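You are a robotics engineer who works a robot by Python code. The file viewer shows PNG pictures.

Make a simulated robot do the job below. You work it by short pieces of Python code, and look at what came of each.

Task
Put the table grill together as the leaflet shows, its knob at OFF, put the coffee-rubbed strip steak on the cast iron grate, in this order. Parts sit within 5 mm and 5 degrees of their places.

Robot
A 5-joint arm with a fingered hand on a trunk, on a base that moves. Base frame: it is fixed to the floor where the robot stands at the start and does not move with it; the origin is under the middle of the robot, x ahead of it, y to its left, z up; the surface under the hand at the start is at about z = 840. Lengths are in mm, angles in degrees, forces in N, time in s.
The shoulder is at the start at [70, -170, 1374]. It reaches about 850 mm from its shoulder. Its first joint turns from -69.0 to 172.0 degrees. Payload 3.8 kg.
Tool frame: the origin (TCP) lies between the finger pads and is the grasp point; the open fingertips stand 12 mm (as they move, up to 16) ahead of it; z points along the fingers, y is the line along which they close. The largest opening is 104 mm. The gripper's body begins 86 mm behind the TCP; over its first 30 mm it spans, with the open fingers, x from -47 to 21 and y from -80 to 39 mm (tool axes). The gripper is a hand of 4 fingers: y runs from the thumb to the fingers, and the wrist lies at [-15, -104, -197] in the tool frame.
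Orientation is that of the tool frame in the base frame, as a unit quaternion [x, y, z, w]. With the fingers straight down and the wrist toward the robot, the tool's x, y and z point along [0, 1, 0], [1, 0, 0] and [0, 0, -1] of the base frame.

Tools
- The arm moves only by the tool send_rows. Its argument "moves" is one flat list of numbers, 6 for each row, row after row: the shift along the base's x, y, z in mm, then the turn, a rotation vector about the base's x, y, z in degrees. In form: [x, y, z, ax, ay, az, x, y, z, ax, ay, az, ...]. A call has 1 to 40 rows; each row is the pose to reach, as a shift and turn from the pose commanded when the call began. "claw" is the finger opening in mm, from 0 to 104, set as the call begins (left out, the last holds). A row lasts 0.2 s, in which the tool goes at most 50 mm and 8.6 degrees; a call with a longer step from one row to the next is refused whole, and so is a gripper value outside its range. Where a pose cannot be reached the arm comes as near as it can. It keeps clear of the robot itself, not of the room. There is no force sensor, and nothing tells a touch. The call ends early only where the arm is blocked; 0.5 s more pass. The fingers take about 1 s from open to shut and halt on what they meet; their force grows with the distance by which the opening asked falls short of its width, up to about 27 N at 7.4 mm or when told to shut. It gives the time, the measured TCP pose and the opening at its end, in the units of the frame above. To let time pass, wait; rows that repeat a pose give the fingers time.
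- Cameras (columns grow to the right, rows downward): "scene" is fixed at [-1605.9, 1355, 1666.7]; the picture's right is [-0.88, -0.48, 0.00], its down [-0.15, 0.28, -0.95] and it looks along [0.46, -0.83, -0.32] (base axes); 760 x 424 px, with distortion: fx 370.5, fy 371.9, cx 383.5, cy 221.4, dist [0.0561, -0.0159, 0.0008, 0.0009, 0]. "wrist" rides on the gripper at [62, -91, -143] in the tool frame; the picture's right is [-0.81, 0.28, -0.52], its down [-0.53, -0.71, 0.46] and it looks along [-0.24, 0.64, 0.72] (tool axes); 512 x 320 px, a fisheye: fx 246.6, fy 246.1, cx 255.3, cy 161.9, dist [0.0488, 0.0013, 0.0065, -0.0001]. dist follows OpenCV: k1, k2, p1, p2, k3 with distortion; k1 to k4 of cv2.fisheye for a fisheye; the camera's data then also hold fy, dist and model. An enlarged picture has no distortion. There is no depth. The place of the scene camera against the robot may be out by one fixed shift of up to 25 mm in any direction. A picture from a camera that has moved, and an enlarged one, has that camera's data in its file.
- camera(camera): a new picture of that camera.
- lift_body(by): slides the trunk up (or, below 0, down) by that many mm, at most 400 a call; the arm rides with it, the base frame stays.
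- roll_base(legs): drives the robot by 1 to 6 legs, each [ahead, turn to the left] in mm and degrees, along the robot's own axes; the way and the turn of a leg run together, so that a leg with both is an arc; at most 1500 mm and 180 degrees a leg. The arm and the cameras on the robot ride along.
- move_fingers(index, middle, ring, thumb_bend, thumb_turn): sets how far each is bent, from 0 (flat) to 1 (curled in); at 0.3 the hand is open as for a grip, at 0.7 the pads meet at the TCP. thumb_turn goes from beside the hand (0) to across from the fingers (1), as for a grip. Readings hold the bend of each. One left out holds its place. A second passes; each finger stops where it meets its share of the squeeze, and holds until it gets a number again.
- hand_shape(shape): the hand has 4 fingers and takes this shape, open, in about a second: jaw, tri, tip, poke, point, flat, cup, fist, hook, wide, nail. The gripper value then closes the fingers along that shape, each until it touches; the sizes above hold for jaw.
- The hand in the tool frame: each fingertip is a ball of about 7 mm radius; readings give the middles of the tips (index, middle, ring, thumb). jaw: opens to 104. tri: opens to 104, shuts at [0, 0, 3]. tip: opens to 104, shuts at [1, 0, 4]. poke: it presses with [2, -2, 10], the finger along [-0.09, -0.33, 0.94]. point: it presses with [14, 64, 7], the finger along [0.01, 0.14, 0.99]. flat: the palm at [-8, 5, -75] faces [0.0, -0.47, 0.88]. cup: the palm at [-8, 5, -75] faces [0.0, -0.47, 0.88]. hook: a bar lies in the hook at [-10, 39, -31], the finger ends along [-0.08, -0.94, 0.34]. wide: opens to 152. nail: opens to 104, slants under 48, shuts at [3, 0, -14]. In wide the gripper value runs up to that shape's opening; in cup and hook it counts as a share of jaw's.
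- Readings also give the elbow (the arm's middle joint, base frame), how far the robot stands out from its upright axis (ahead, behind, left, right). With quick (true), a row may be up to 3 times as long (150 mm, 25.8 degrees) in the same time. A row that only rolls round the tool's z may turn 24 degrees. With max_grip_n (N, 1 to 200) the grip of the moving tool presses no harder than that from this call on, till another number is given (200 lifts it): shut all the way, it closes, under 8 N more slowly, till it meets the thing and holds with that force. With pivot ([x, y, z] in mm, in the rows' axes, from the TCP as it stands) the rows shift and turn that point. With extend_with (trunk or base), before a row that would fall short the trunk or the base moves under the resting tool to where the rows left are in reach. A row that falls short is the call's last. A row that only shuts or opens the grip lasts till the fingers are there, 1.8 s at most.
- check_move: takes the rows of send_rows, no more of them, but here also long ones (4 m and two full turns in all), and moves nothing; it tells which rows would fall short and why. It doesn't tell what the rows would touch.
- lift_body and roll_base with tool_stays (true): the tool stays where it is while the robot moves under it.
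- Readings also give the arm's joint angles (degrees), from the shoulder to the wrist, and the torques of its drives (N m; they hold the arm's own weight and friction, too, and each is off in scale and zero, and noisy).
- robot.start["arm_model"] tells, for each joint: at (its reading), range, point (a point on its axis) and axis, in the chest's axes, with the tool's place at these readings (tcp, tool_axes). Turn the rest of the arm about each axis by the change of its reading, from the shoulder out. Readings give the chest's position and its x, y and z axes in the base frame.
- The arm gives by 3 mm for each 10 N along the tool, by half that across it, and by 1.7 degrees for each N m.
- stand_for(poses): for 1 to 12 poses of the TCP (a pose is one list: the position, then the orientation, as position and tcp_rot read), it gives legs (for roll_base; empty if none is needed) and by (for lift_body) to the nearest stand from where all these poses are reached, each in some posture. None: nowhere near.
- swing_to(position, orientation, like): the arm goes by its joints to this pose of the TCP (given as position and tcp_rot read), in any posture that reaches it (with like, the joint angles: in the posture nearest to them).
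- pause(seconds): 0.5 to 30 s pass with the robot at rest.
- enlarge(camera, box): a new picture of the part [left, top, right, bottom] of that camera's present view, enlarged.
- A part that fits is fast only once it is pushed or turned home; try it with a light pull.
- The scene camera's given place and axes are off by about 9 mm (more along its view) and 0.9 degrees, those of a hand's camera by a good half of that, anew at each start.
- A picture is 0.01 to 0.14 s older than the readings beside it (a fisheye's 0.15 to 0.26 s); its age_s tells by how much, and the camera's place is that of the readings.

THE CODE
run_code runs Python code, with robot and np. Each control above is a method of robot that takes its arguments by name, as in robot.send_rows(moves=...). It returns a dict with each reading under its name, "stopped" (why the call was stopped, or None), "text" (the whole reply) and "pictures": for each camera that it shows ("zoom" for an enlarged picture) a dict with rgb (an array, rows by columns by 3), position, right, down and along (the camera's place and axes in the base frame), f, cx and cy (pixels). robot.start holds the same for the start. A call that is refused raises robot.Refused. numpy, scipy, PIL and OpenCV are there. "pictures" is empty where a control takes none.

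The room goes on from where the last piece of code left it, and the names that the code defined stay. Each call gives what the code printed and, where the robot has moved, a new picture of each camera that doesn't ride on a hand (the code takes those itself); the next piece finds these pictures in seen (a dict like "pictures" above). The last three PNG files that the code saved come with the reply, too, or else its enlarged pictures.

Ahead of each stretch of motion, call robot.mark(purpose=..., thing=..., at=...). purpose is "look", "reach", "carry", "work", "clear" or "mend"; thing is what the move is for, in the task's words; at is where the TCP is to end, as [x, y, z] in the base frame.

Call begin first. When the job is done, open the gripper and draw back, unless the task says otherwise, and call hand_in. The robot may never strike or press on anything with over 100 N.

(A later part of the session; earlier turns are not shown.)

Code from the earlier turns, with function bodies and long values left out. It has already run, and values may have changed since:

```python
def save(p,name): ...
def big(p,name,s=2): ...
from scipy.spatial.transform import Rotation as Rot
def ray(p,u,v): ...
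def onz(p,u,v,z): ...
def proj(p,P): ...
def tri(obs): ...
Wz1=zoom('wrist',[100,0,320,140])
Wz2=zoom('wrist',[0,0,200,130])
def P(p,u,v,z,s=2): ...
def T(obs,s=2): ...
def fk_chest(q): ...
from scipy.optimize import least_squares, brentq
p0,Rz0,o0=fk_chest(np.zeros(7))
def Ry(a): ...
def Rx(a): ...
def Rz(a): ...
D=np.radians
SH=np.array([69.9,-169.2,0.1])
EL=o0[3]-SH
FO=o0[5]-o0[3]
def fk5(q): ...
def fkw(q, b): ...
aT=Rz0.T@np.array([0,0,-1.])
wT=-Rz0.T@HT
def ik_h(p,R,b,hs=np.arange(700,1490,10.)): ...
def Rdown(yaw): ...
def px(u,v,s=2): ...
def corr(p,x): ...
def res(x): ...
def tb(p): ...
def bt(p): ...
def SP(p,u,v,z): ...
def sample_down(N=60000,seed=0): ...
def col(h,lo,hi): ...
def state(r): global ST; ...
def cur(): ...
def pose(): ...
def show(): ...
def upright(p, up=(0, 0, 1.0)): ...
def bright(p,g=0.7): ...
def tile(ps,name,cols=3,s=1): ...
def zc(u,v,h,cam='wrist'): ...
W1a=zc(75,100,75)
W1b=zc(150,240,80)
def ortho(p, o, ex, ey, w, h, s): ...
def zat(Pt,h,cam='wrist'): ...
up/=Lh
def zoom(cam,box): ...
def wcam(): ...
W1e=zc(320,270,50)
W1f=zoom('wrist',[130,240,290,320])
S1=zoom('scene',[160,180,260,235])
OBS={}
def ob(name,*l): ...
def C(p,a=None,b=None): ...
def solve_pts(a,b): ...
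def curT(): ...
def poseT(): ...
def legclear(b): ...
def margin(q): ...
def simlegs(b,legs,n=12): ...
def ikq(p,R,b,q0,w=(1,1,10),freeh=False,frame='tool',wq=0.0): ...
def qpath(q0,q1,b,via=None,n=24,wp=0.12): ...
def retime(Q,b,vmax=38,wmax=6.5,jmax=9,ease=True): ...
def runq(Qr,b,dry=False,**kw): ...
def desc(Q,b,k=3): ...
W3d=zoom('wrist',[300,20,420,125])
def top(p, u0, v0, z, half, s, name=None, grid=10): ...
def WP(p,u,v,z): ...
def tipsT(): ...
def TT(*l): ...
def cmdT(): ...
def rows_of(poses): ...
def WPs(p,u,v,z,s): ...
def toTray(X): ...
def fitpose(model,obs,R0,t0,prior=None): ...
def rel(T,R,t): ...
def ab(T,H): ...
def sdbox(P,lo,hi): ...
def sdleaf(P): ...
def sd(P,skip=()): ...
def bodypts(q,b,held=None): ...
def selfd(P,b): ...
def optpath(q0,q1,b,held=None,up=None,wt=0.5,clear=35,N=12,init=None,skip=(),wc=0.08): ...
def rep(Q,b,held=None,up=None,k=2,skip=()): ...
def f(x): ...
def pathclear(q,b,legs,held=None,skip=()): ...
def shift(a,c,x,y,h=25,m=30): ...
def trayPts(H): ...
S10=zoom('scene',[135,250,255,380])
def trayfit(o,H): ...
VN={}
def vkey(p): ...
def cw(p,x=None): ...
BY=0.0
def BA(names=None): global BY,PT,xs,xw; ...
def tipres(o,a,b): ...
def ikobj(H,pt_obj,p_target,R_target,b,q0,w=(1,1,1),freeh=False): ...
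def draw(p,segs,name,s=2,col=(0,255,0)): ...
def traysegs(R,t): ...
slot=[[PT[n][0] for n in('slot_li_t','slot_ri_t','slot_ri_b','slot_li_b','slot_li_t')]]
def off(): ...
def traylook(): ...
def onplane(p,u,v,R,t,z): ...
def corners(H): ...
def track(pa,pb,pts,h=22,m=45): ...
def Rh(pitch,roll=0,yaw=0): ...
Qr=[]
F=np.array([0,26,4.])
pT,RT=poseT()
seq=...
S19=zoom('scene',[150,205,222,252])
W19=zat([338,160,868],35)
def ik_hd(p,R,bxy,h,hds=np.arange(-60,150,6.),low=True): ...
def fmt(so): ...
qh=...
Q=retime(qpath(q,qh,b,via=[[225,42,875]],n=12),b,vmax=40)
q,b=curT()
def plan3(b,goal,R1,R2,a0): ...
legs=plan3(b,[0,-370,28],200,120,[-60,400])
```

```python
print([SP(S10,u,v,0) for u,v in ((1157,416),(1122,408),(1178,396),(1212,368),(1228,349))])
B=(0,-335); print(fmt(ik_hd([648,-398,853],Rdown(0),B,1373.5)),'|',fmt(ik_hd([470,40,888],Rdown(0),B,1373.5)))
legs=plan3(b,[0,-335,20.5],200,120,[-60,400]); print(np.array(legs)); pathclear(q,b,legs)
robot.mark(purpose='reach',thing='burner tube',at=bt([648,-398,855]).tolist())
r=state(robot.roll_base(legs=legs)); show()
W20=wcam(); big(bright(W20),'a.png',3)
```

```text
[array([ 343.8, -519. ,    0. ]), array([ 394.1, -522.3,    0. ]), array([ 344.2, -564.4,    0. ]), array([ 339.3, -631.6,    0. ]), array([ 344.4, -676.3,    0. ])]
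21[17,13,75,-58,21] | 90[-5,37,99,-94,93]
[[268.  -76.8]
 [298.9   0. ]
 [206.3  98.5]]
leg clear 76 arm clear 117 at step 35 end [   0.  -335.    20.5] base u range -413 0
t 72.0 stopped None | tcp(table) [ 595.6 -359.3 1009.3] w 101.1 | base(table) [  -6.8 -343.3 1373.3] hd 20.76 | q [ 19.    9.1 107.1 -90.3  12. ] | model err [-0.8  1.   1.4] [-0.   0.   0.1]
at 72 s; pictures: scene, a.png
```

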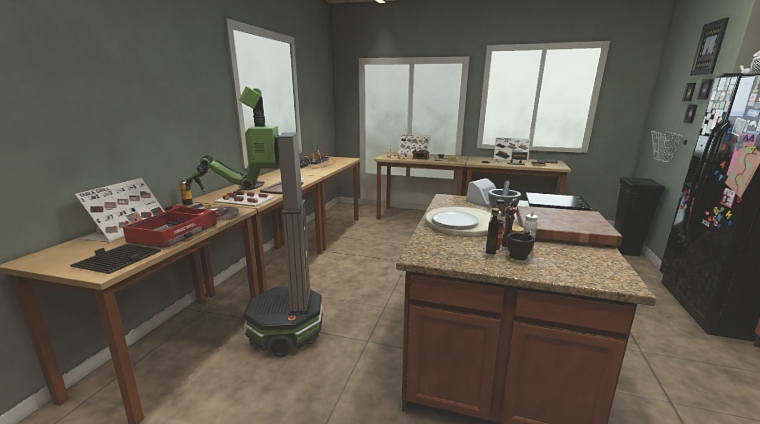

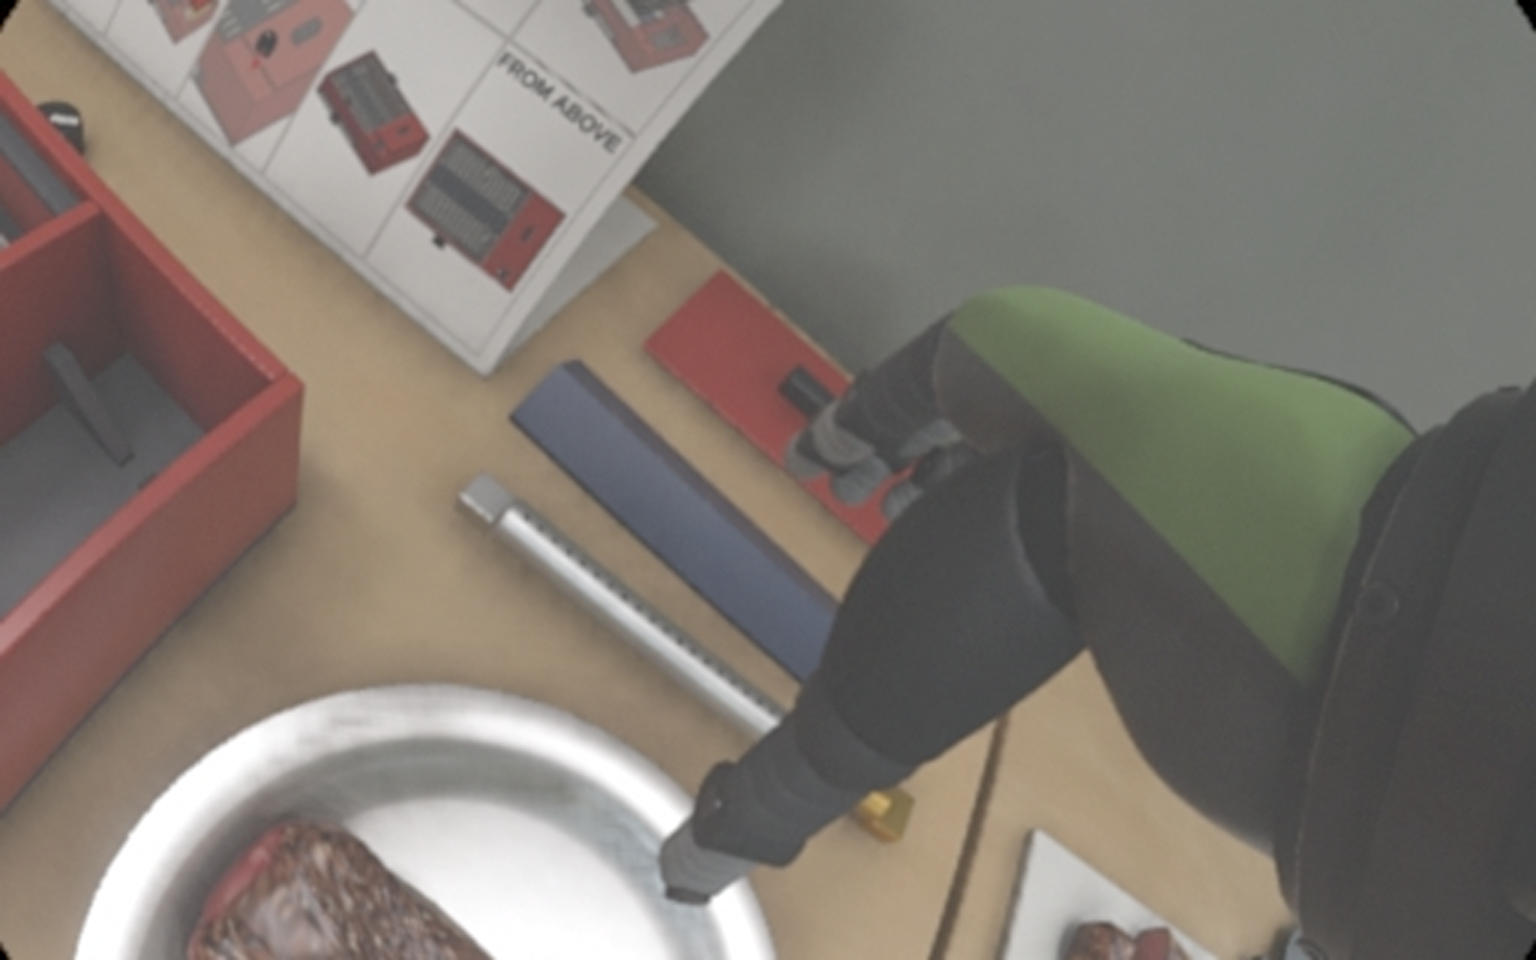

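```python
W20a=zoom('wrist',[135,100,235,200]); W20b=zoom('wrist',[250,225,330,305]); W20c=zoom('wrist',[0,50,130,180]); W20d=zoom('wrist',[130,10,250,130])
big(bright(W20a),'a.png'); big(bright(W20c),'b.png')
def leafview(p,c,half=50):
    return dict(rgb=ortho(bright(C(p)),np.array(c)+np.array([0,half,0])+up*half,[0,-1,0],-up,2*half,2*half,256/half))
L0=np.array([708,-17,847.])
tile([bright(W20b),leafview(Wz2,L0+up*178+[0,0,0]),leafview(Wz2,L0+up*178+[2,-79,0]),bright(W20d)],'c.png',2,1.4)
```

```text
at 72 s; pictures: a.png, b.png, c.png
```

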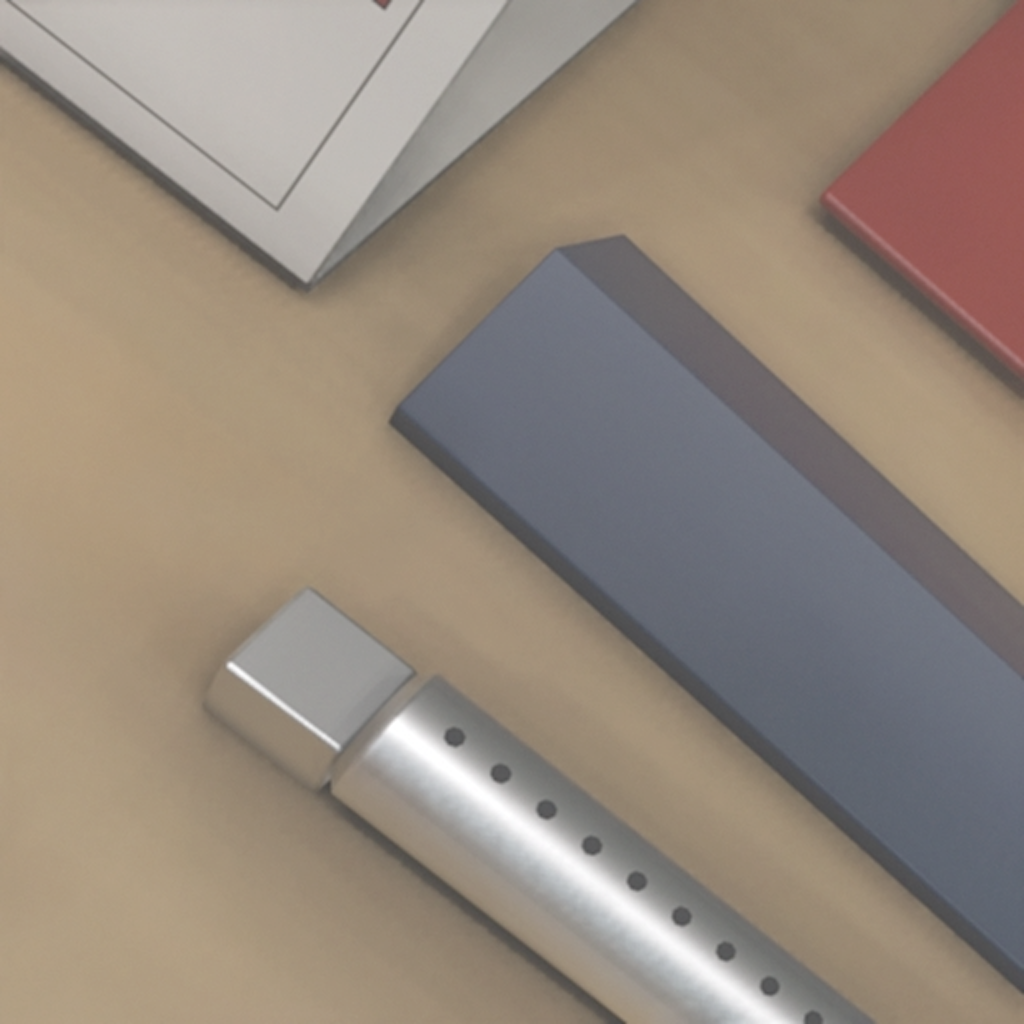

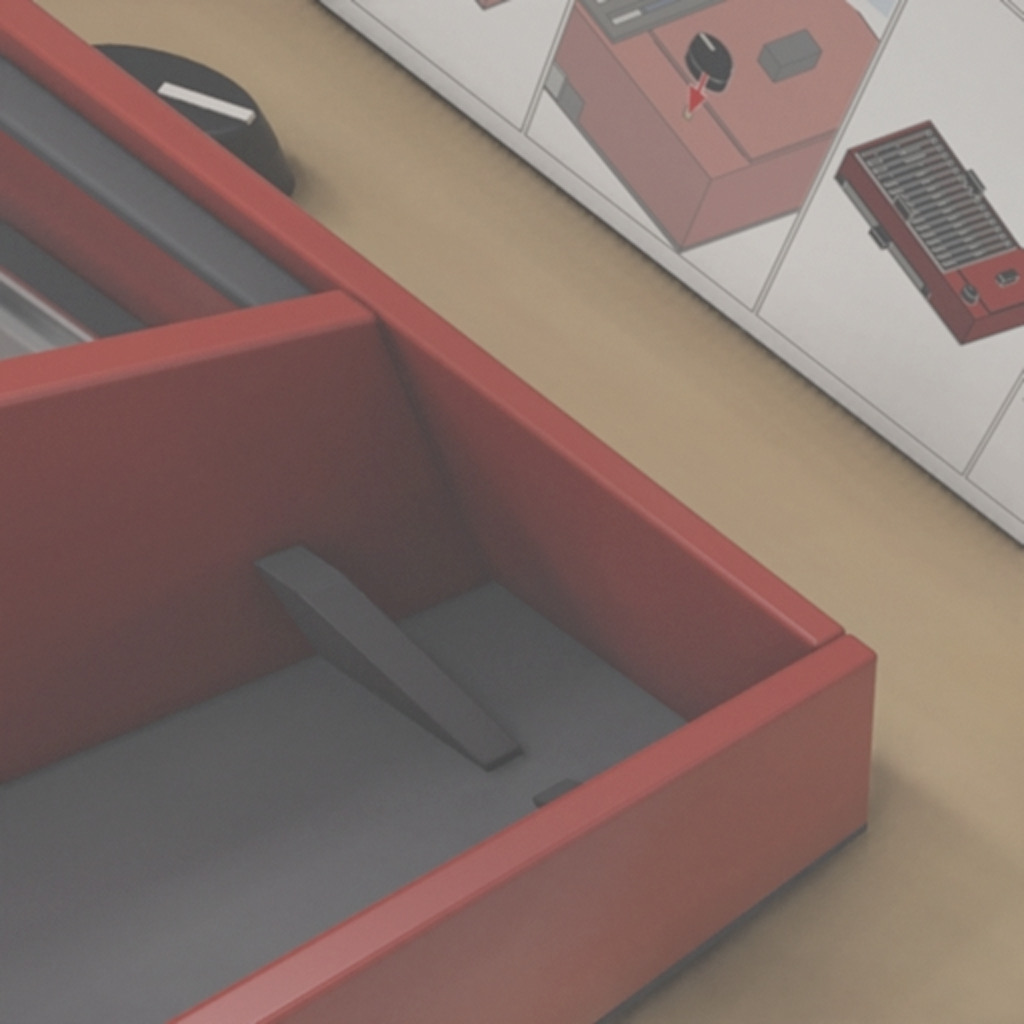

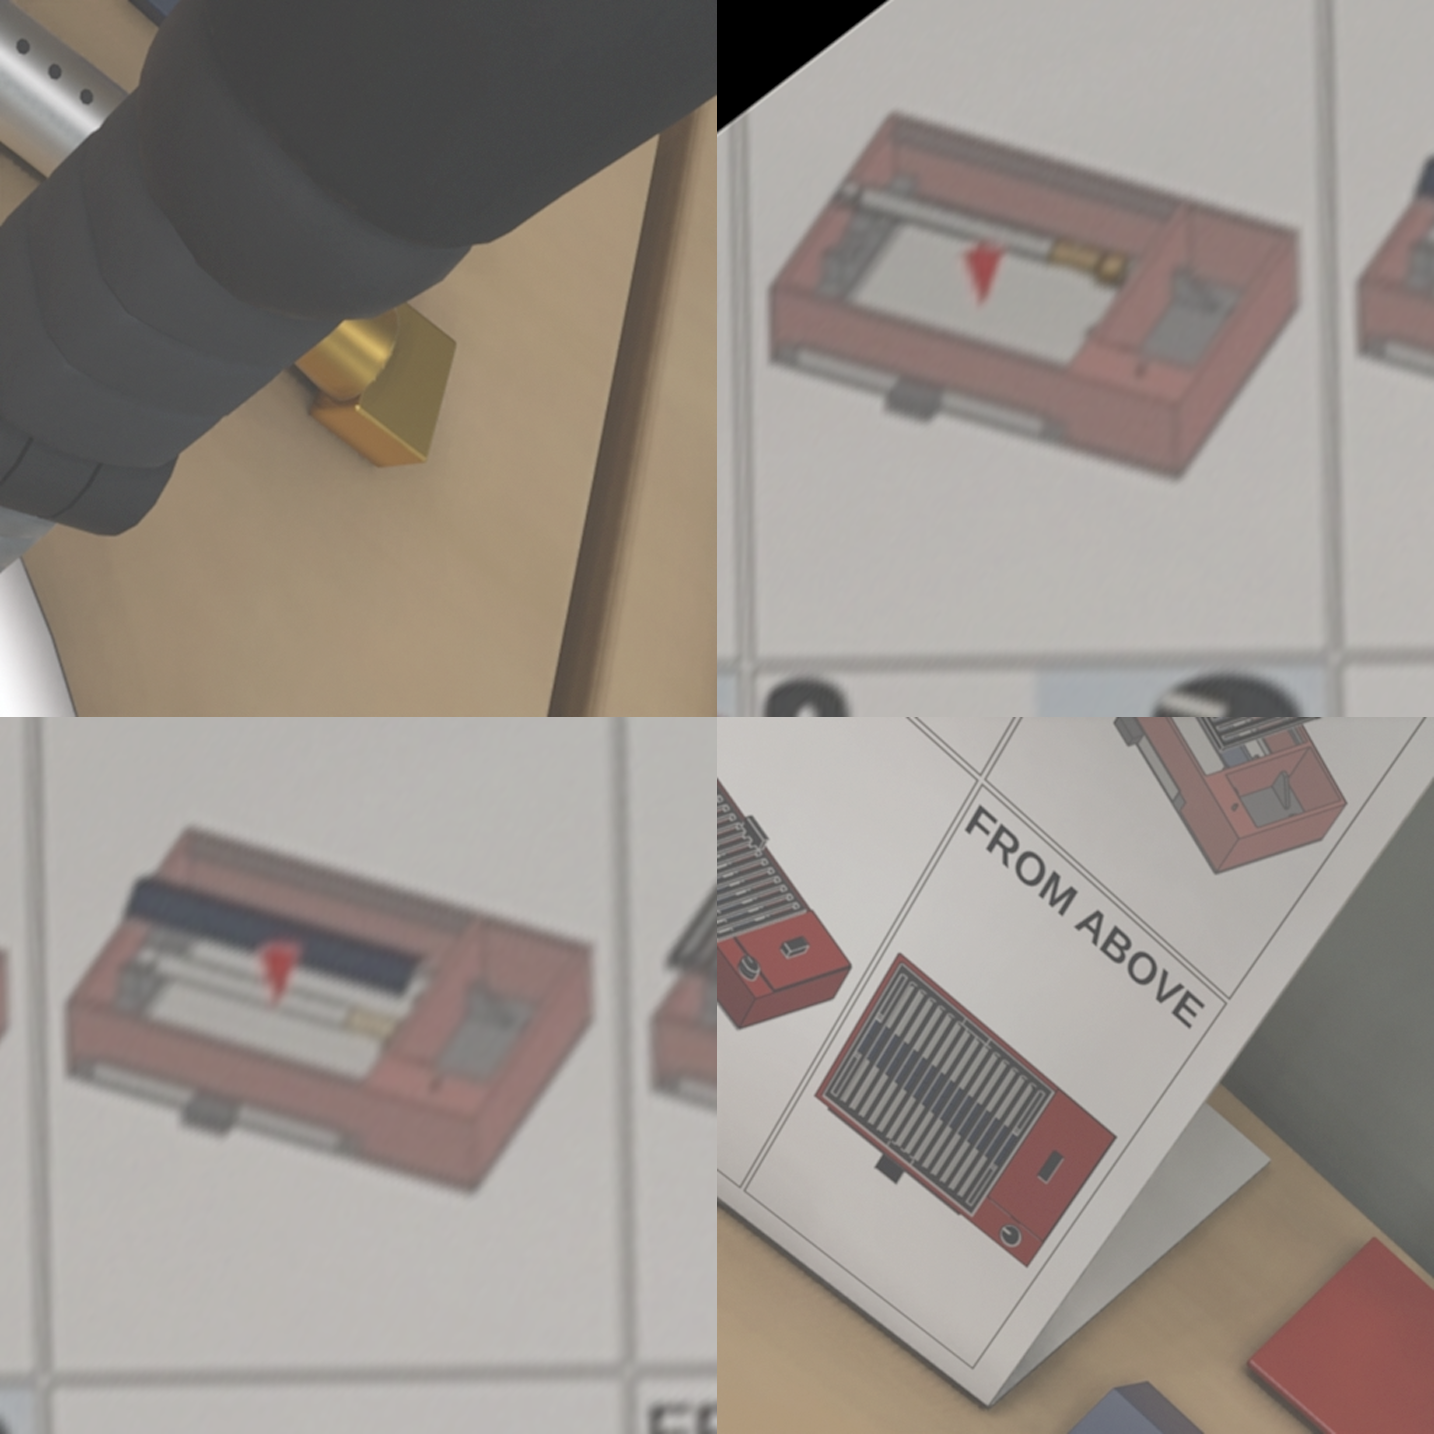

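```python
ob('leaf_br',(W20a,307,283)); ob('leaf_br_in',(W20a,277,208)); ob('cov1',(W20a,824,196)); ob('tent_ridge_l',(W20a,557,249)); ob('tent_fl',(W20a,400,407))
ob('tent_bl',(W20a,624,235),(W1e,510,651)); ob('tent_fl_b',(W20a,389,421),(W1e,345,849),(Wz1,197,465))
ob('bur_l_far',(W20a,309,588),(Wz1,188,503)); ob('bur_l_near',(W20a,228,663),(Wz1,169,524),(W3d,155,372))
ob('body_br_top',(W20c,876,656)); ob('body_br_in',(W20c,820,646)); ob('knob_ptr',(W20c,252,117))
OBS['bur_r_far']=[(W20b,*px(457,343,1.4)),(Wz1,*px(740,776)),(S1,*px(742,381))][:2]
OBS['bur_r_near']=[(W20b,*px(427,460,1.4)),(S1,*px(769,381))]
ob('cradle_l_tip',(W20c,489,768),(W1f,491,829)); ob('cradle_l_tip2',(W20c,523,749),(W1f,523,797)); ob('cradle_r_tip',(W20c,534,797),(W1f,518,886))
ob('cradle_l_top',(W20c,255,562),(Wz2,324,731))
BA(('tent','bur','cradle','cov1','knob','body_b')); print(np.round(VN[vkey(W20a)],2).tolist())
print('holes',[WP(W20a,u,v,861) for u,v in ((455,737),(814,1019))], tb(onz(C(W20b),*px(87,96,1.4),861)))
print('tube side',WP(W20a,331,790,848),WP(W20a,440,676,858), 'block bottom',WP(W20a,205,703,841.5),WP(W20a,318,788,841.5))
```

```text
xw [-0.16, -0.27, -0.05, 2.79, 0.07, 1.03] xs [0.39, 0.89, -0.29, -9.79, -14.25, -10.29] body yaw -0.36 cost 49.9
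cov1         [ 799.6 -271.5  849.1] 0.9
tent_ridge_l [ 734.9 -250.2  865.8] 0.7
tent_ridge_r [ 715.3 -523.3  865.5] 2.7
tent_fl      [ 706.2 -248.5  846.6] 0.3
body_br_in   [ 591.8 -204.5  940.1] 2.5
body_bl_top  [600.3 185.5 940.4] 1.1
body_br_top  [ 597.5 -211.3  939.9] 1.7
knob_ptr     [648.9  28.6 862.5] 0.8
tent_bl      [ 762.8 -252.1  847.2] 0.0
tent_fl_b    [ 706.  -248.3  842.3] 0.4
bur_l_far    [ 668.  -259.8  853.2] 0.4
bur_l_near   [ 652.5 -259.4  851.6] 10.8
bur_r_far    [ 670.6 -535.4  854.9] 0.2
bur_r_near   [ 645.5 -535.2  855.3] 0.8
cradle_l_tip [ 555.6 -150.7  857.1] 0.0
cradle_l_tip2 [ 563.  -150.8  857.6] 0.1
cradle_r_tip [ 555.3 -162.1  857.4] 0.6
cradle_l_top [ 555.5 -108.6  889.7] 0.2
[-0.03, 0.03, -0.04, -0.26, -1.01, -0.19]
holes [array([ 659.4, -289.3,  861. ]), array([ 659.5, -353.4,  861. ])] [ 659.1 -434.1  861. ]
tube side [ 648.3 -281.1  848. ] [ 667.2 -281.8  858. ] block bottom [ 650.4 -259.8  841.5] [ 650.7 -279.1  841.5]
at 72 s; pictures: none, as the robot has not moved
```

```python
OBS['bur_l_near']=OBS['bur_l_near'][:2]
def reach(p,R,via,q0=None,w=(1,1,10),vmax=38,slow=25,dry=False,n=14,wmax=6.5,**kw):
    """flowing path to p,R through Bezier controls via; the last 'slow' mm are taken slowly"""
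    q,b=curT(); qg,_,ep,er=ikq(np.array(p,float),R,b,q if q0 is None else q0,w=w); print('goal',qg,'pos err',ep,'rot err',er)
    Qp=qpath(q,qg,b,via=via,n=n); Q=retime(Qp,b,vmax=vmax,wmax=wmax)
    if slow:
        Q=np.vstack([Q[:-1],Q[-2]+(Q[-1]-Q[-2])*0.65,Q[-1]]) if len(Q)>1 else Q
    if dry: rep(Q,b); runq(Q,b,dry=True); return Q
    runq(Q,b,**kw); return Q
Q=reach([659,-399,854.5],Rdown(-0.3),[[655,-395,960],[659,-399,900]],claw=42,vmax=32)
print(tipsT())
W21=zat([659,-390,855],70); big(bright(W21),'a.png'); W21a=zat([659,-270,855],40)
```

```text
goal [ 21.1  12.2  69.8 -56.2  20.5] pos err [ 0. -0.  0.] rot err [ 0.3  0.7 -0. ]
t 73.9 stopped None | tcp(table) [ 658.6 -397.9  853.4] w 42.1 | base(table) [  -7.  -343.5 1373.4] hd 20.76 | q [ 21.2  12.   69.8 -56.3  20.3] | model err [-0.   0.8  1.4] [ 0.1 -0.  -0. ]
[[ 685.2 -391.9  849.2]
 [ 686.5 -407.5  849. ]
 [ 687.6 -424.6  853. ]
 [ 630.  -397.9  850.5]]
at 74 s; pictures: scene, a.png
```

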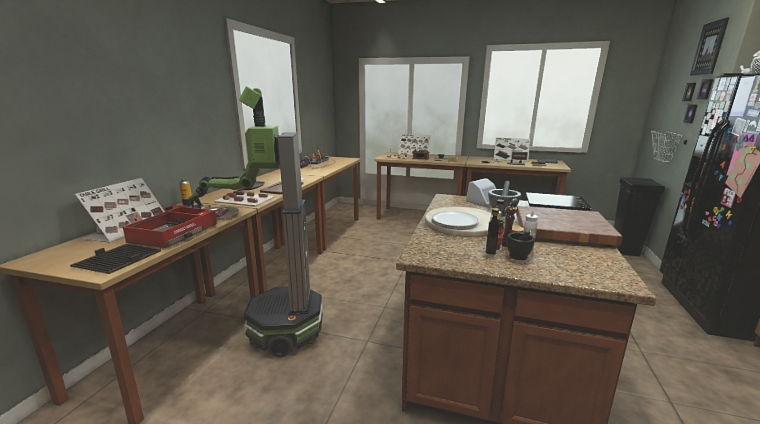

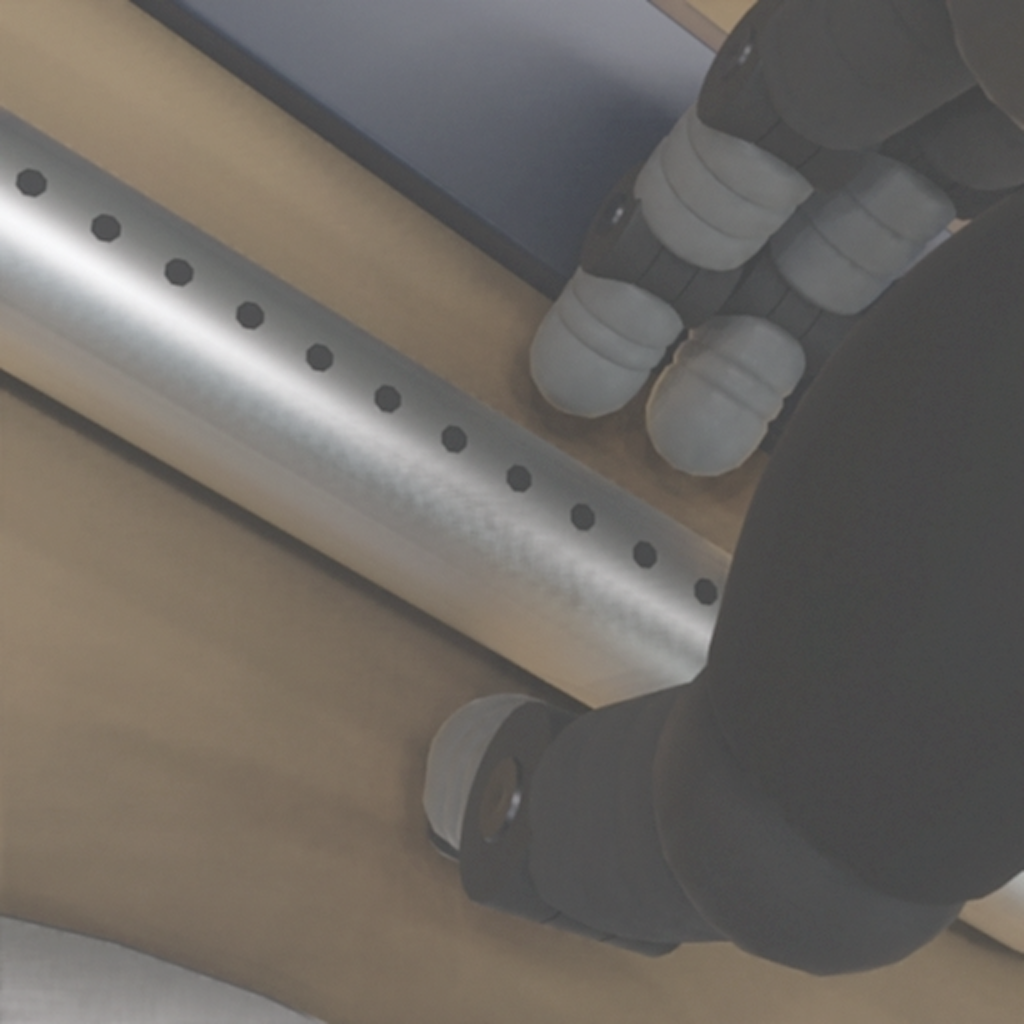

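```python
W21f=wcam()
r=state(robot.send_rows(moves=[0]*6,claw=14)); show(); print(ST['fingertips'])
def burlook(): return zoom('wrist',[100,70,190,160]),zoom('wrist',[300,220,390,310])
B22a,B22b=burlook(); T22=poseT(); W22f=wcam()
tile([bright(W21f),bright(W22f)],'a.png',1,2); tile([bright(B22a),bright(B22b)],'b.png',2,1.5)
```

```text
t 75.2 stopped None | tcp(table) [ 658.6 -398.2  853.7] w 15.8 | base(table) [  -7.  -343.6 1373.4] hd 20.77 | q [ 21.2  12.1  69.8 -56.3  20.1] | model err [ 0.4 -0.2  1.3] [-0.1 -0.1  0.1]
[[5.5, 14.5, 4.5], [-10.9, 13.8, 4.1], [-28.0, 12.8, 0.2], [0.8, -17.0, 2.8]]
at 75 s; pictures: scene, a.png, b.png
```

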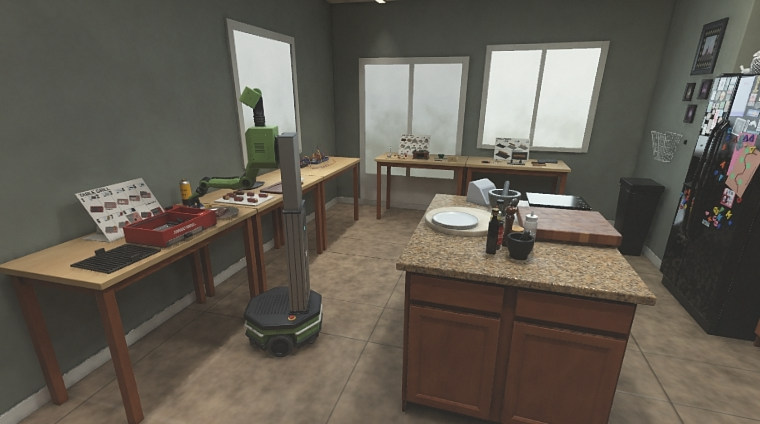

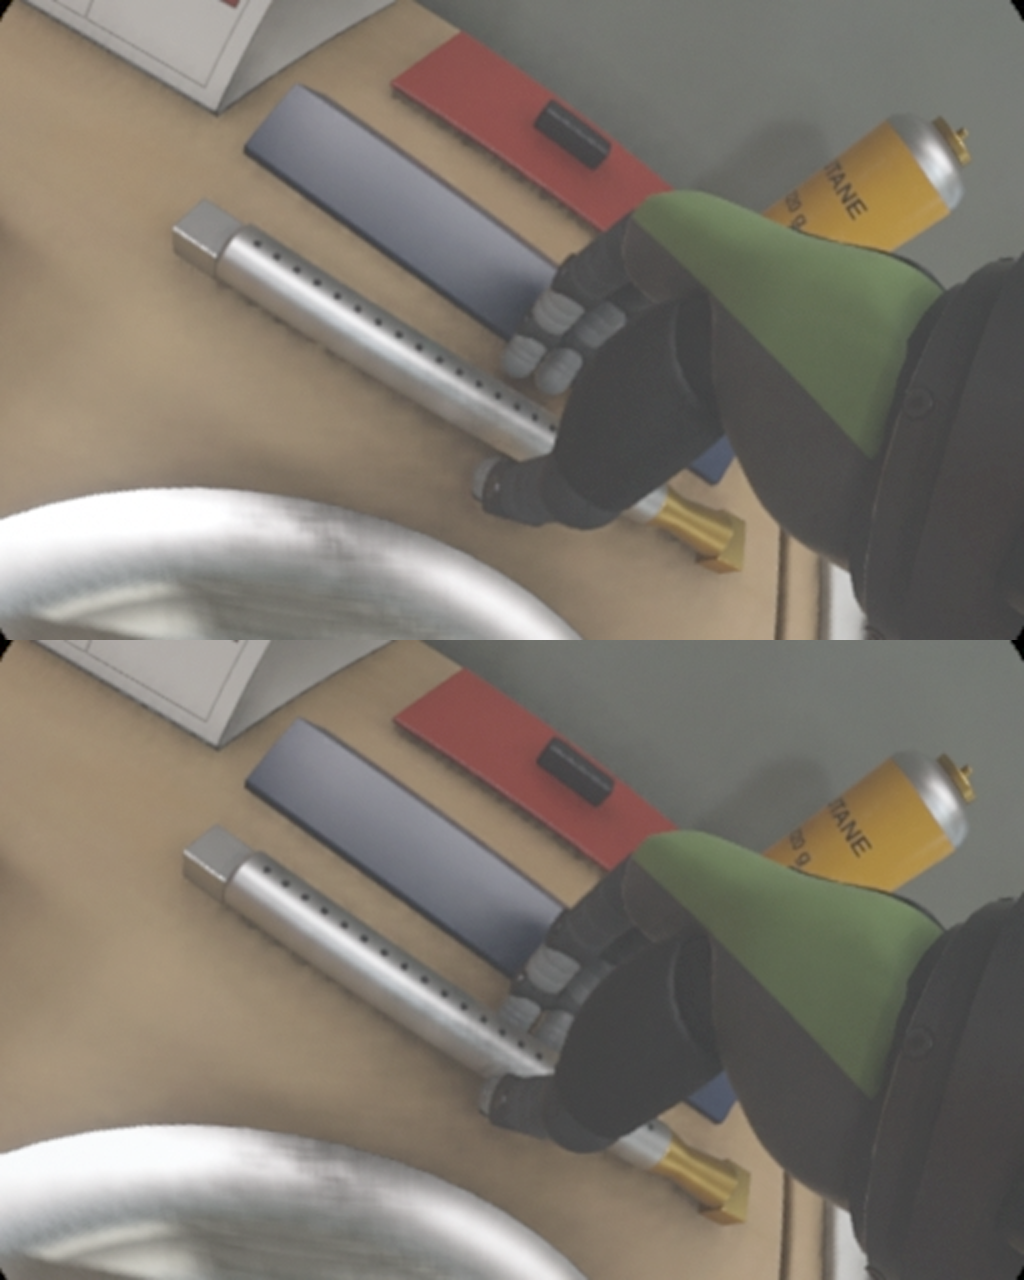

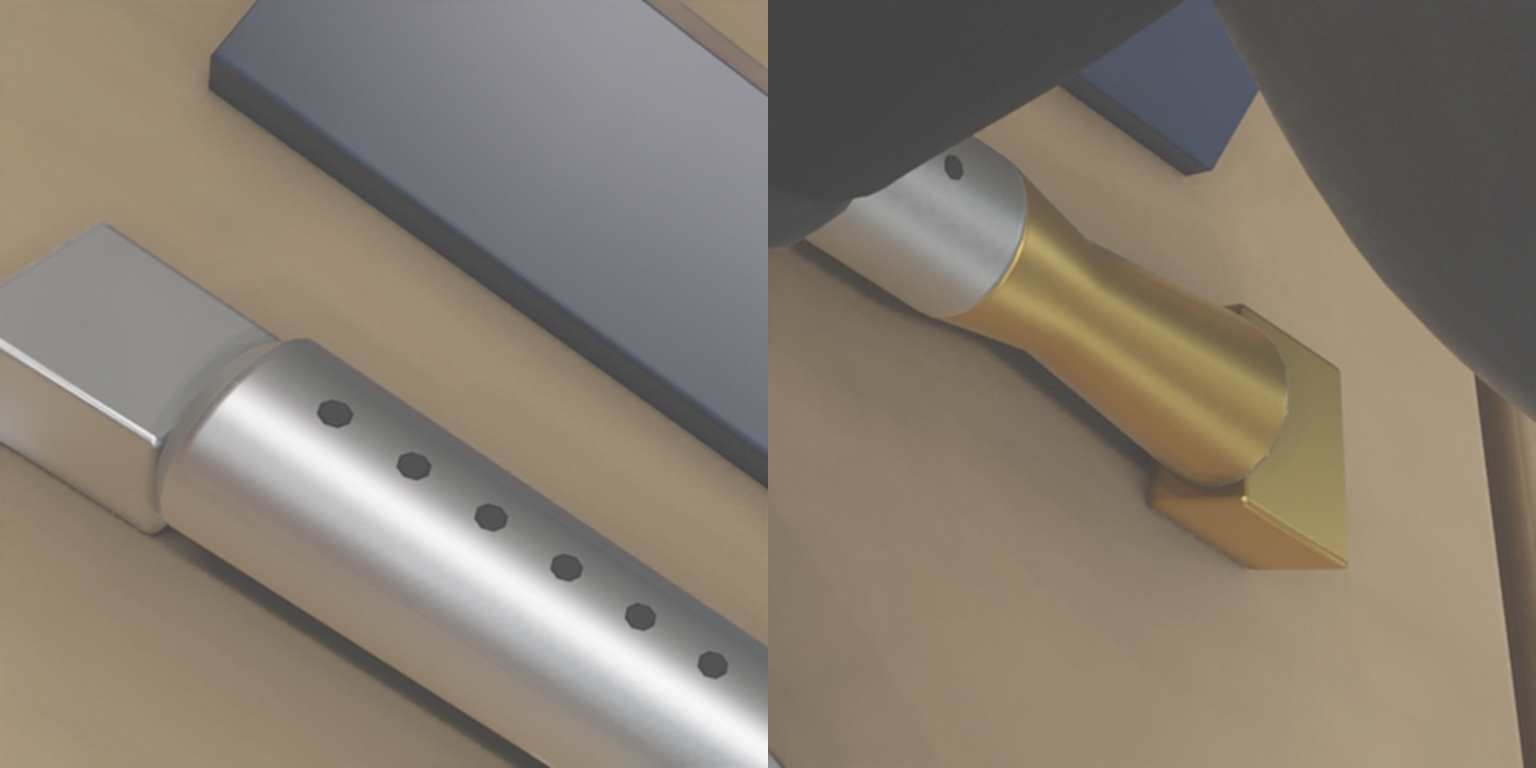

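```python
B22a=zoom('wrist',[80,70,180,170]); W22t=zoom('wrist',[100,30,200,130]); W22c=zoom('wrist',[180,0,330,120]); W22k=zoom('wrist',[390,40,512,150])
tile([bright(B22a),bright(W22t)],'a.png',2,1.5)
print([WPs(B22b,u-768,v,855,1.5) for u,v in ((1348,566),(1340,371),(1244,498),(1240,305))], WPs(B22b,953-768,167,859.5,1.5))
print('tent fr',WPs(B22b,1213-768,170,846.3,1.5),WPs(B22b,1188-768,175,841.8,1.5))
top(W1a,470,170,897,60,8,'b.png'); top(W1b,490,-85,897,60,8,'c.png');
```

```text
[array([ 638.3, -536. ,  855. ]), array([ 663.3, -537.3,  855. ]), array([ 639.4, -516.8,  855. ]), array([ 664. , -517.3,  855. ])] [ 656.4 -460.9  859.5]
tent fr [ 688.3 -523.4  846.3] [ 688.4 -523.4  841.8]
at 75 s; pictures: a.png, b.png, c.png
```

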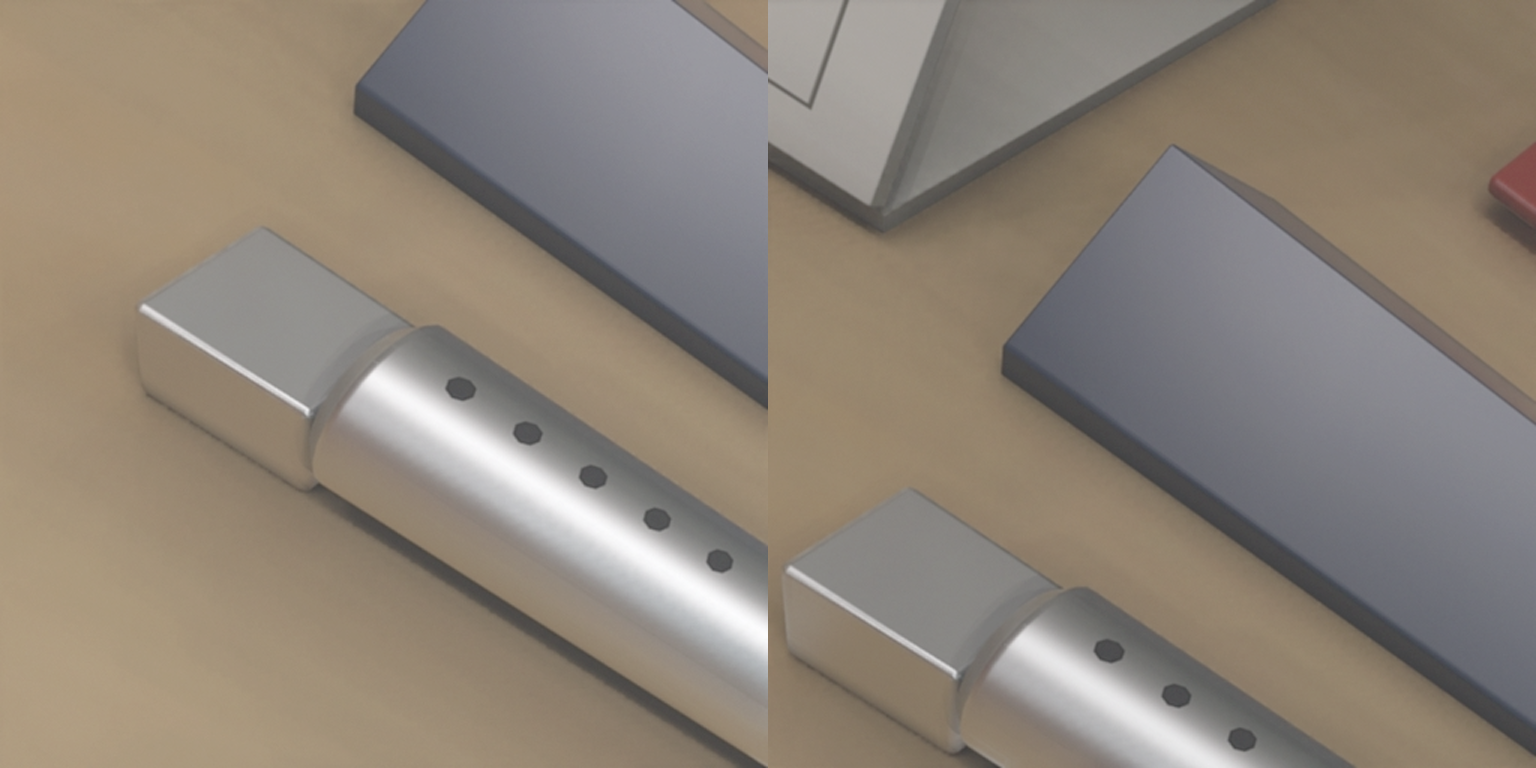

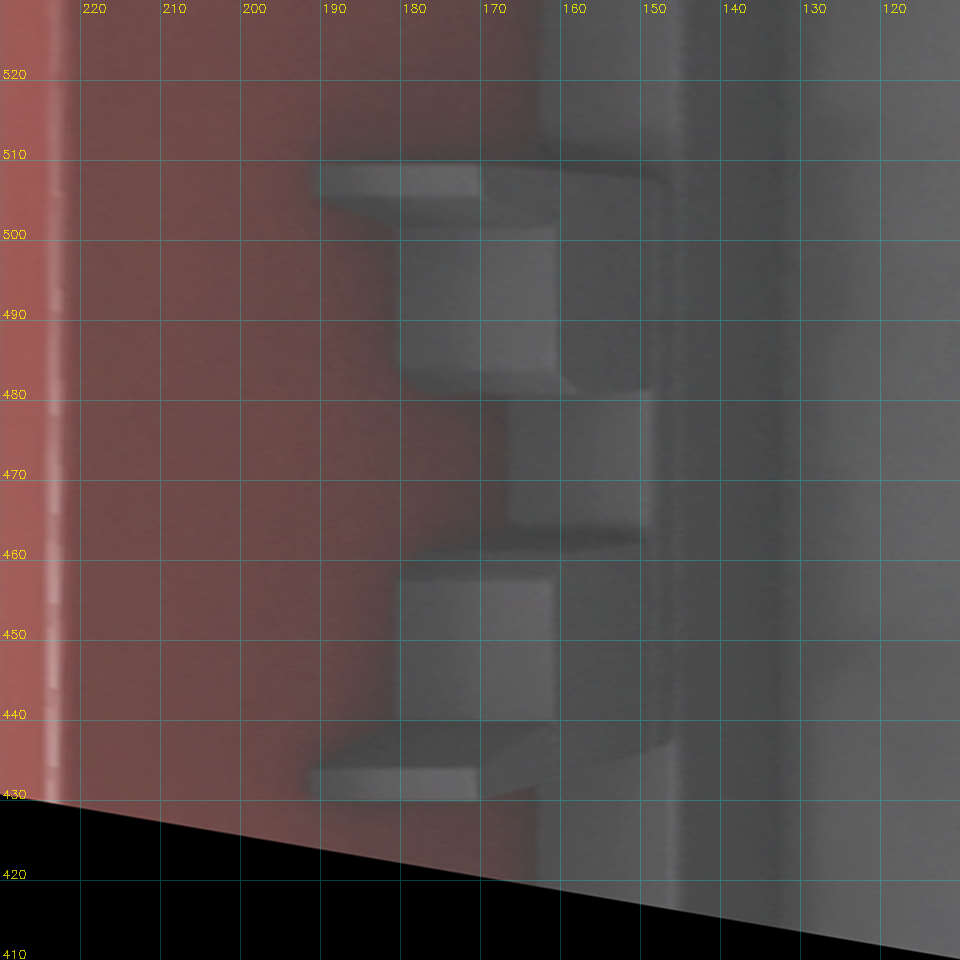

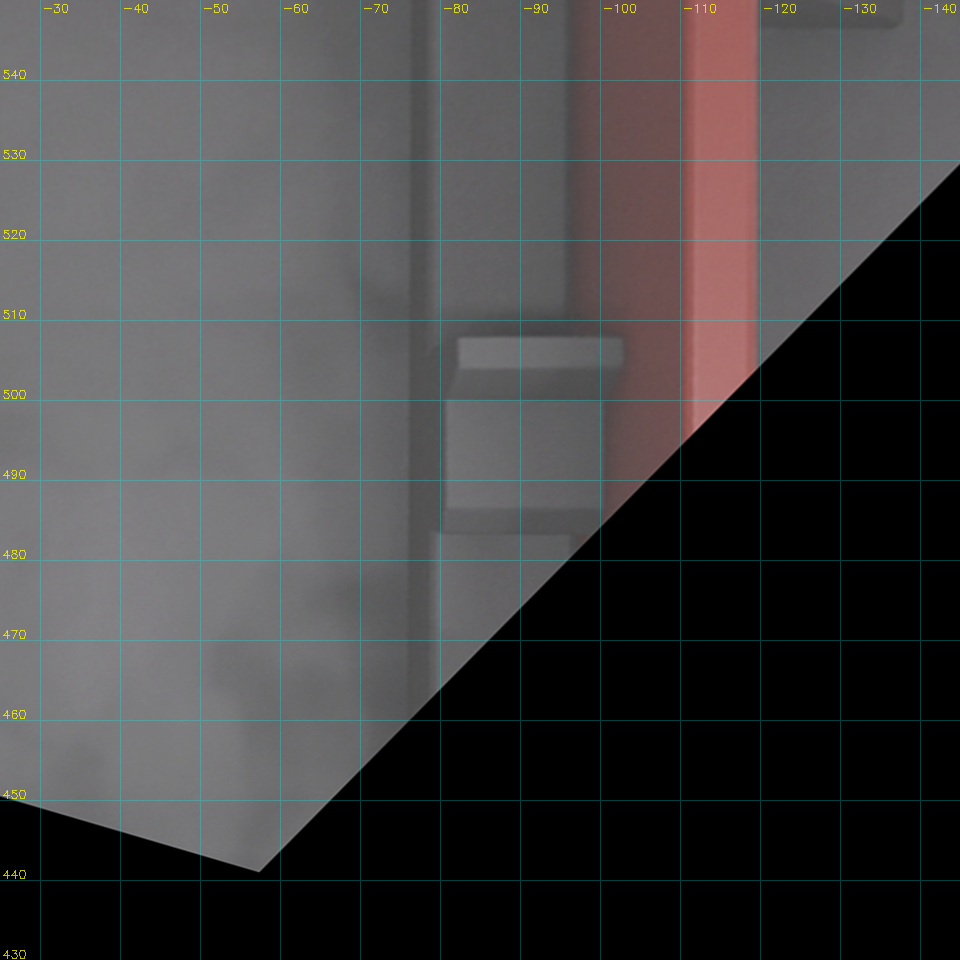

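```python
l_far=WPs(B22a,262,227,854.3,1.5); l_near=WPs(B22a,139,305,854.3,1.5); r_near=WPs(B22b,580,566,854.6,1.5); r_far=WPs(B22b,572,371,854.6,1.5)
print(l_far,l_near,r_near,r_far)
cl=(l_far+l_near)/2; cr=(r_far+r_near)/2; yb=np.degrees(np.arctan2(-(cl-cr)[0],(cl-cr)[1])); OB0=np.r_[((cl+cr)/2)[:2],841.7]; RB0=Rz(D(yb)); print(OB0,yb,np.linalg.norm(cl-cr))
BUP={k:RB0.T@(v-OB0) for k,v in dict(lf=l_far,ln=l_near,rn=r_near,rf=r_far,lb=WPs(B22a,148,392,841.7,1.5),rb=WPs(B22b,483,568,841.7,1.5),h1=WPs(B22a,460,388,859.5,1.5),hn=WPs(B22b,185,167,859.5,1.5)).items()}
print(BUP); HB=rel(T22,RB0,OB0)
burP=np.array([[0,y,0] for y in(-138,-70,70,138)],float)@HB[0].T+HB[1]
robot.mark(purpose='carry',thing='burner tube',at=bt([470,39,892]).tolist())
q,b=curT()
Q=reach([590,-410,995],Rdown(-3),[[659,-399,930],[630,-403,990]],vmax=28,slow=0); print(ST['fingertips'])
B23a=zoom('wrist',[80,70,180,170]); B23b=zoom('wrist',[300,220,390,310]); tile([bright(B23a),bright(B23b)],'a.png',2,1.5)
Rpl=Rz(D(BY))@HB[0].T; ppl=np.array([470,40.1,879.5])-Rpl@HB[1]; print(ppl,Rot.from_matrix(Rpl@Rdown(0).T).as_euler('ZYX',degrees=True)); print(fmt(ik_hd(ppl,Rpl,b[:2],b[3])))
```

```text
[ 672.9 -260.1  854.3] [ 656.  -259.4  854.3] [ 638.5 -536.5  854.6] [ 663.5 -537.8  854.6]
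[ 657.7 -398.5  841.7] -2.785670904787916 277.7547681627792
{'lf': array([  8.5, 138.9,  12.6]), 'ln': array([ -8.5, 138.8,  12.6]), 'rn': array([ -12.6, -138.8,   12.9]), 'rf': array([  12.6, -138.9,   12.9]), 'lb': array([ -9.6, 137.5,   0. ]), 'rb': array([ -13.4, -137. ,    0. ]), 'h1': array([  1.6, 110.2,  17.8]), 'hn': array([  1.7, -62.4,  17.8])}
goal [ 14.2  15.5 109.  -89.2  24.3] pos err [-0.  0. -0.] rot err [-0.3 -0.6  0. ]
t 77.3 stopped None | tcp(table) [ 588.8 -411.1  995.7] w 17.1 | base(table) [  -6.5 -343.5 1373.3] hd 20.77 | q [ 14.1  15.6 109.2 -89.1  24.6] | model err [ 1.2  1.5 -0.2] [ 0. -0.  0.]
[[5.5, 14.5, 4.5], [-11.1, 14.7, 4.2], [-28.5, 14.7, 0.3], [-0.4, -17.1, 2.8]]
[470.9  40.4 891.5] [2.3 0.4 0.7]
88[-3,37,97,-92,89]
at 77 s; pictures: scene, a.png
```

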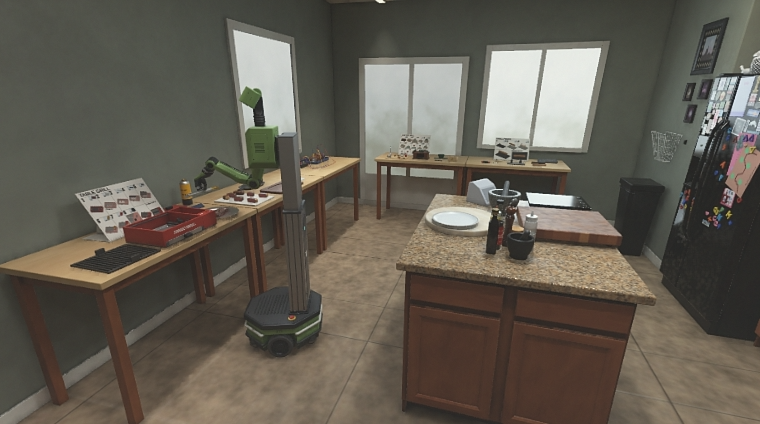

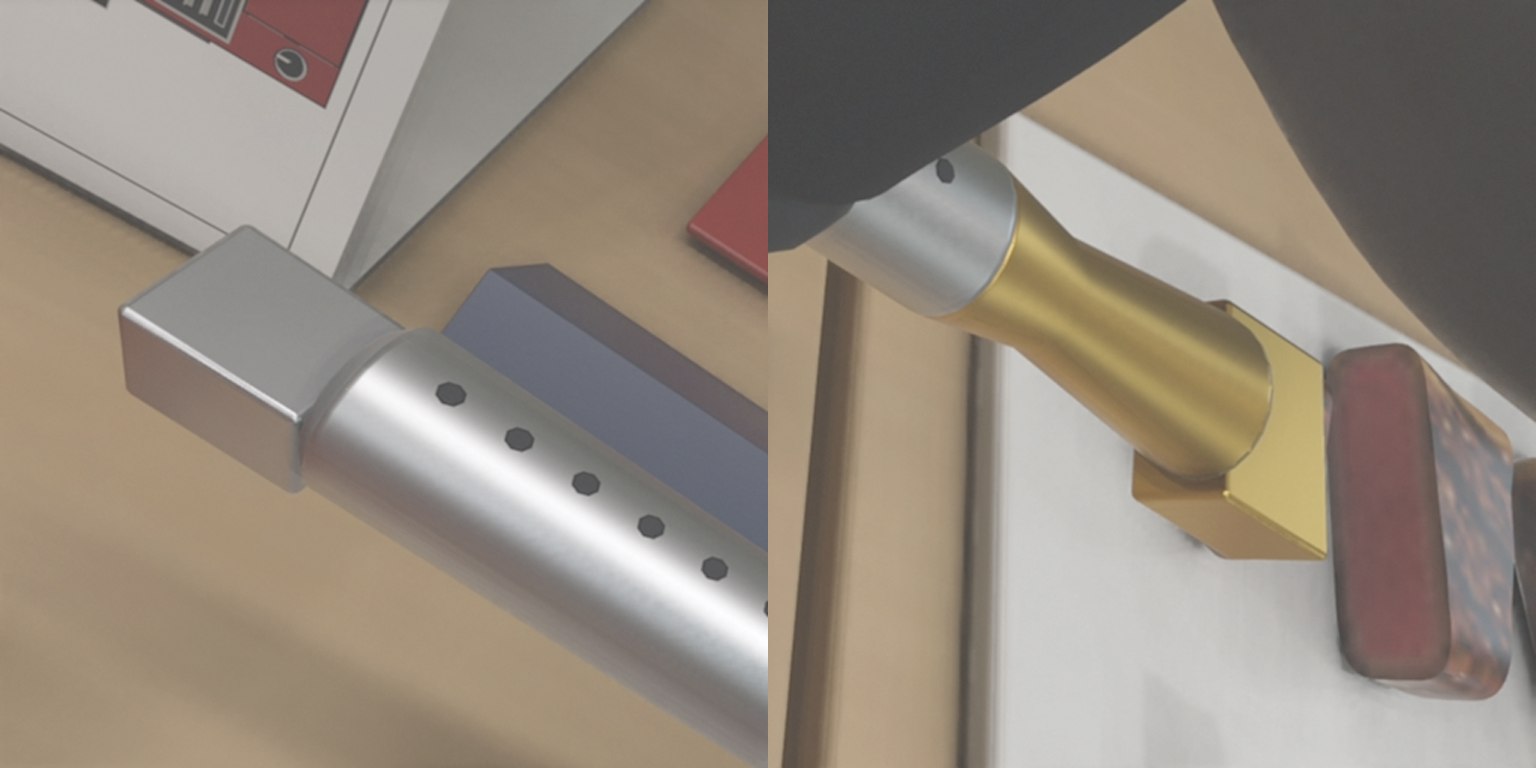

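```python
def objfit(model,o,H,prior=None):
    R_,t_=ab(poseT(),H); R,t,c=fitpose(model,o,R_,t_,prior); H2=rel(poseT(),R,t)
    print('cost %.1f'%c,'pos',t,'ypr',Rot.from_matrix(R).as_euler('ZYX',degrees=True),'| in tool ypr',Rot.from_matrix(Rdown(0)@H2[0]).as_euler('ZYX',degrees=True),Rdown(0)@H2[1]); return H2
print('before',Rot.from_matrix(Rdown(0)@HB[0]).as_euler('ZYX',degrees=True),Rdown(0)@HB[1])
o23=[('lf',B23a,*px(246,225,1.5)),('ln',B23a,*px(119,308,1.5)),('lb',B23a,*px(127,390,1.5)),('h1',B23a,*px(451,394,1.5)),('rn',B23b,*px(1326-768,557,1.5)),('rf',B23b,*px(1324-768,364,1.5)),('rb',B23b,*px(1228-768,558,1.5)),('hn',B23b,*px(945-768,171,1.5))]
HB23=objfit(BUP,o23,HB)
Rpl=Rz(D(BY))@HB23[0].T; ppl=np.array([470,40.1,879.5])-Rpl@HB23[1]; q,b=curT(); print(fmt(ik_hd(ppl,Rpl,b[:2],b[3])))
for hd in (84,88,92):
  for dz in (0,30,65,100):
    print(hd,dz,ikobj(HB23,[0,0,0],[470,40.1,879.5+dz],Rz(D(BY)),[b[0],b[1],hd,b[3]],np.array([-3,37,97,-92,89.]),w=(3,1,10))[::3])
```

```text
before [-2.7 -0.4 -0.7] [ -0.8  -0.5 -12. ]
cost 1.5 pos [ 589.  -410.8  981. ] ypr [-5.  -2.5  0. ] | in tool ypr [-1.9 -2.   0.5] [  0.    0.4 -14.7]
87[0,35,96,-94,86]
84 0 (array([  4.3,  31.5,  94. , -94. ,  81.2]), array([0.1, 3.2, 0. ]))
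84 30 (array([  4.7,  33. ,  99. , -99.1,  80.9]), array([0.1, 1.7, 0. ]))
84 65 (array([   5.8,   34.7,  104.1, -104.9,   80.3]), array([-0., -0., -0.]))
84 100 (array([   7.6,   36.3,  108.5, -110.6,   79.1]), array([-0.1, -1.6, -0. ]))
88 0 (array([ -0.9,  35.5,  96.5, -94.1,  87.4]), array([-0. , -0.6, -0. ]))
88 30 (array([ -0.7,  37.3, 101.4, -99.2,  87.3]), array([-0.1, -2.3, -0. ]))
88 65 (array([   0.2,   39.3,  106.6, -105.1,   86.8]), array([-0.1, -4.4, -0. ]))
88 100 (array([   1.7,   41.2,  111.1, -110.8,   85.7]), array([-0.2, -6.3, -0. ]))
92 0 (array([ -6.3,  39.4,  98.4, -94.4,  94. ]), array([-0.1, -4.3, -0. ]))
92 30 (array([ -6.4,  41.4, 103.4, -99.6,  94.1]), array([-0.1, -6.4, -0. ]))
92 65 (array([  -5.8,   43.8,  108.6, -105.4,   93.9]), array([-0.2, -8.8, -0. ]))
92 100 (array([  -4.6,   46.1,  113.2, -111.2,   93. ]), array([ -0.3, -11.1,  -0. ]))
at 77 s; pictures: none, as the robot has not moved
```

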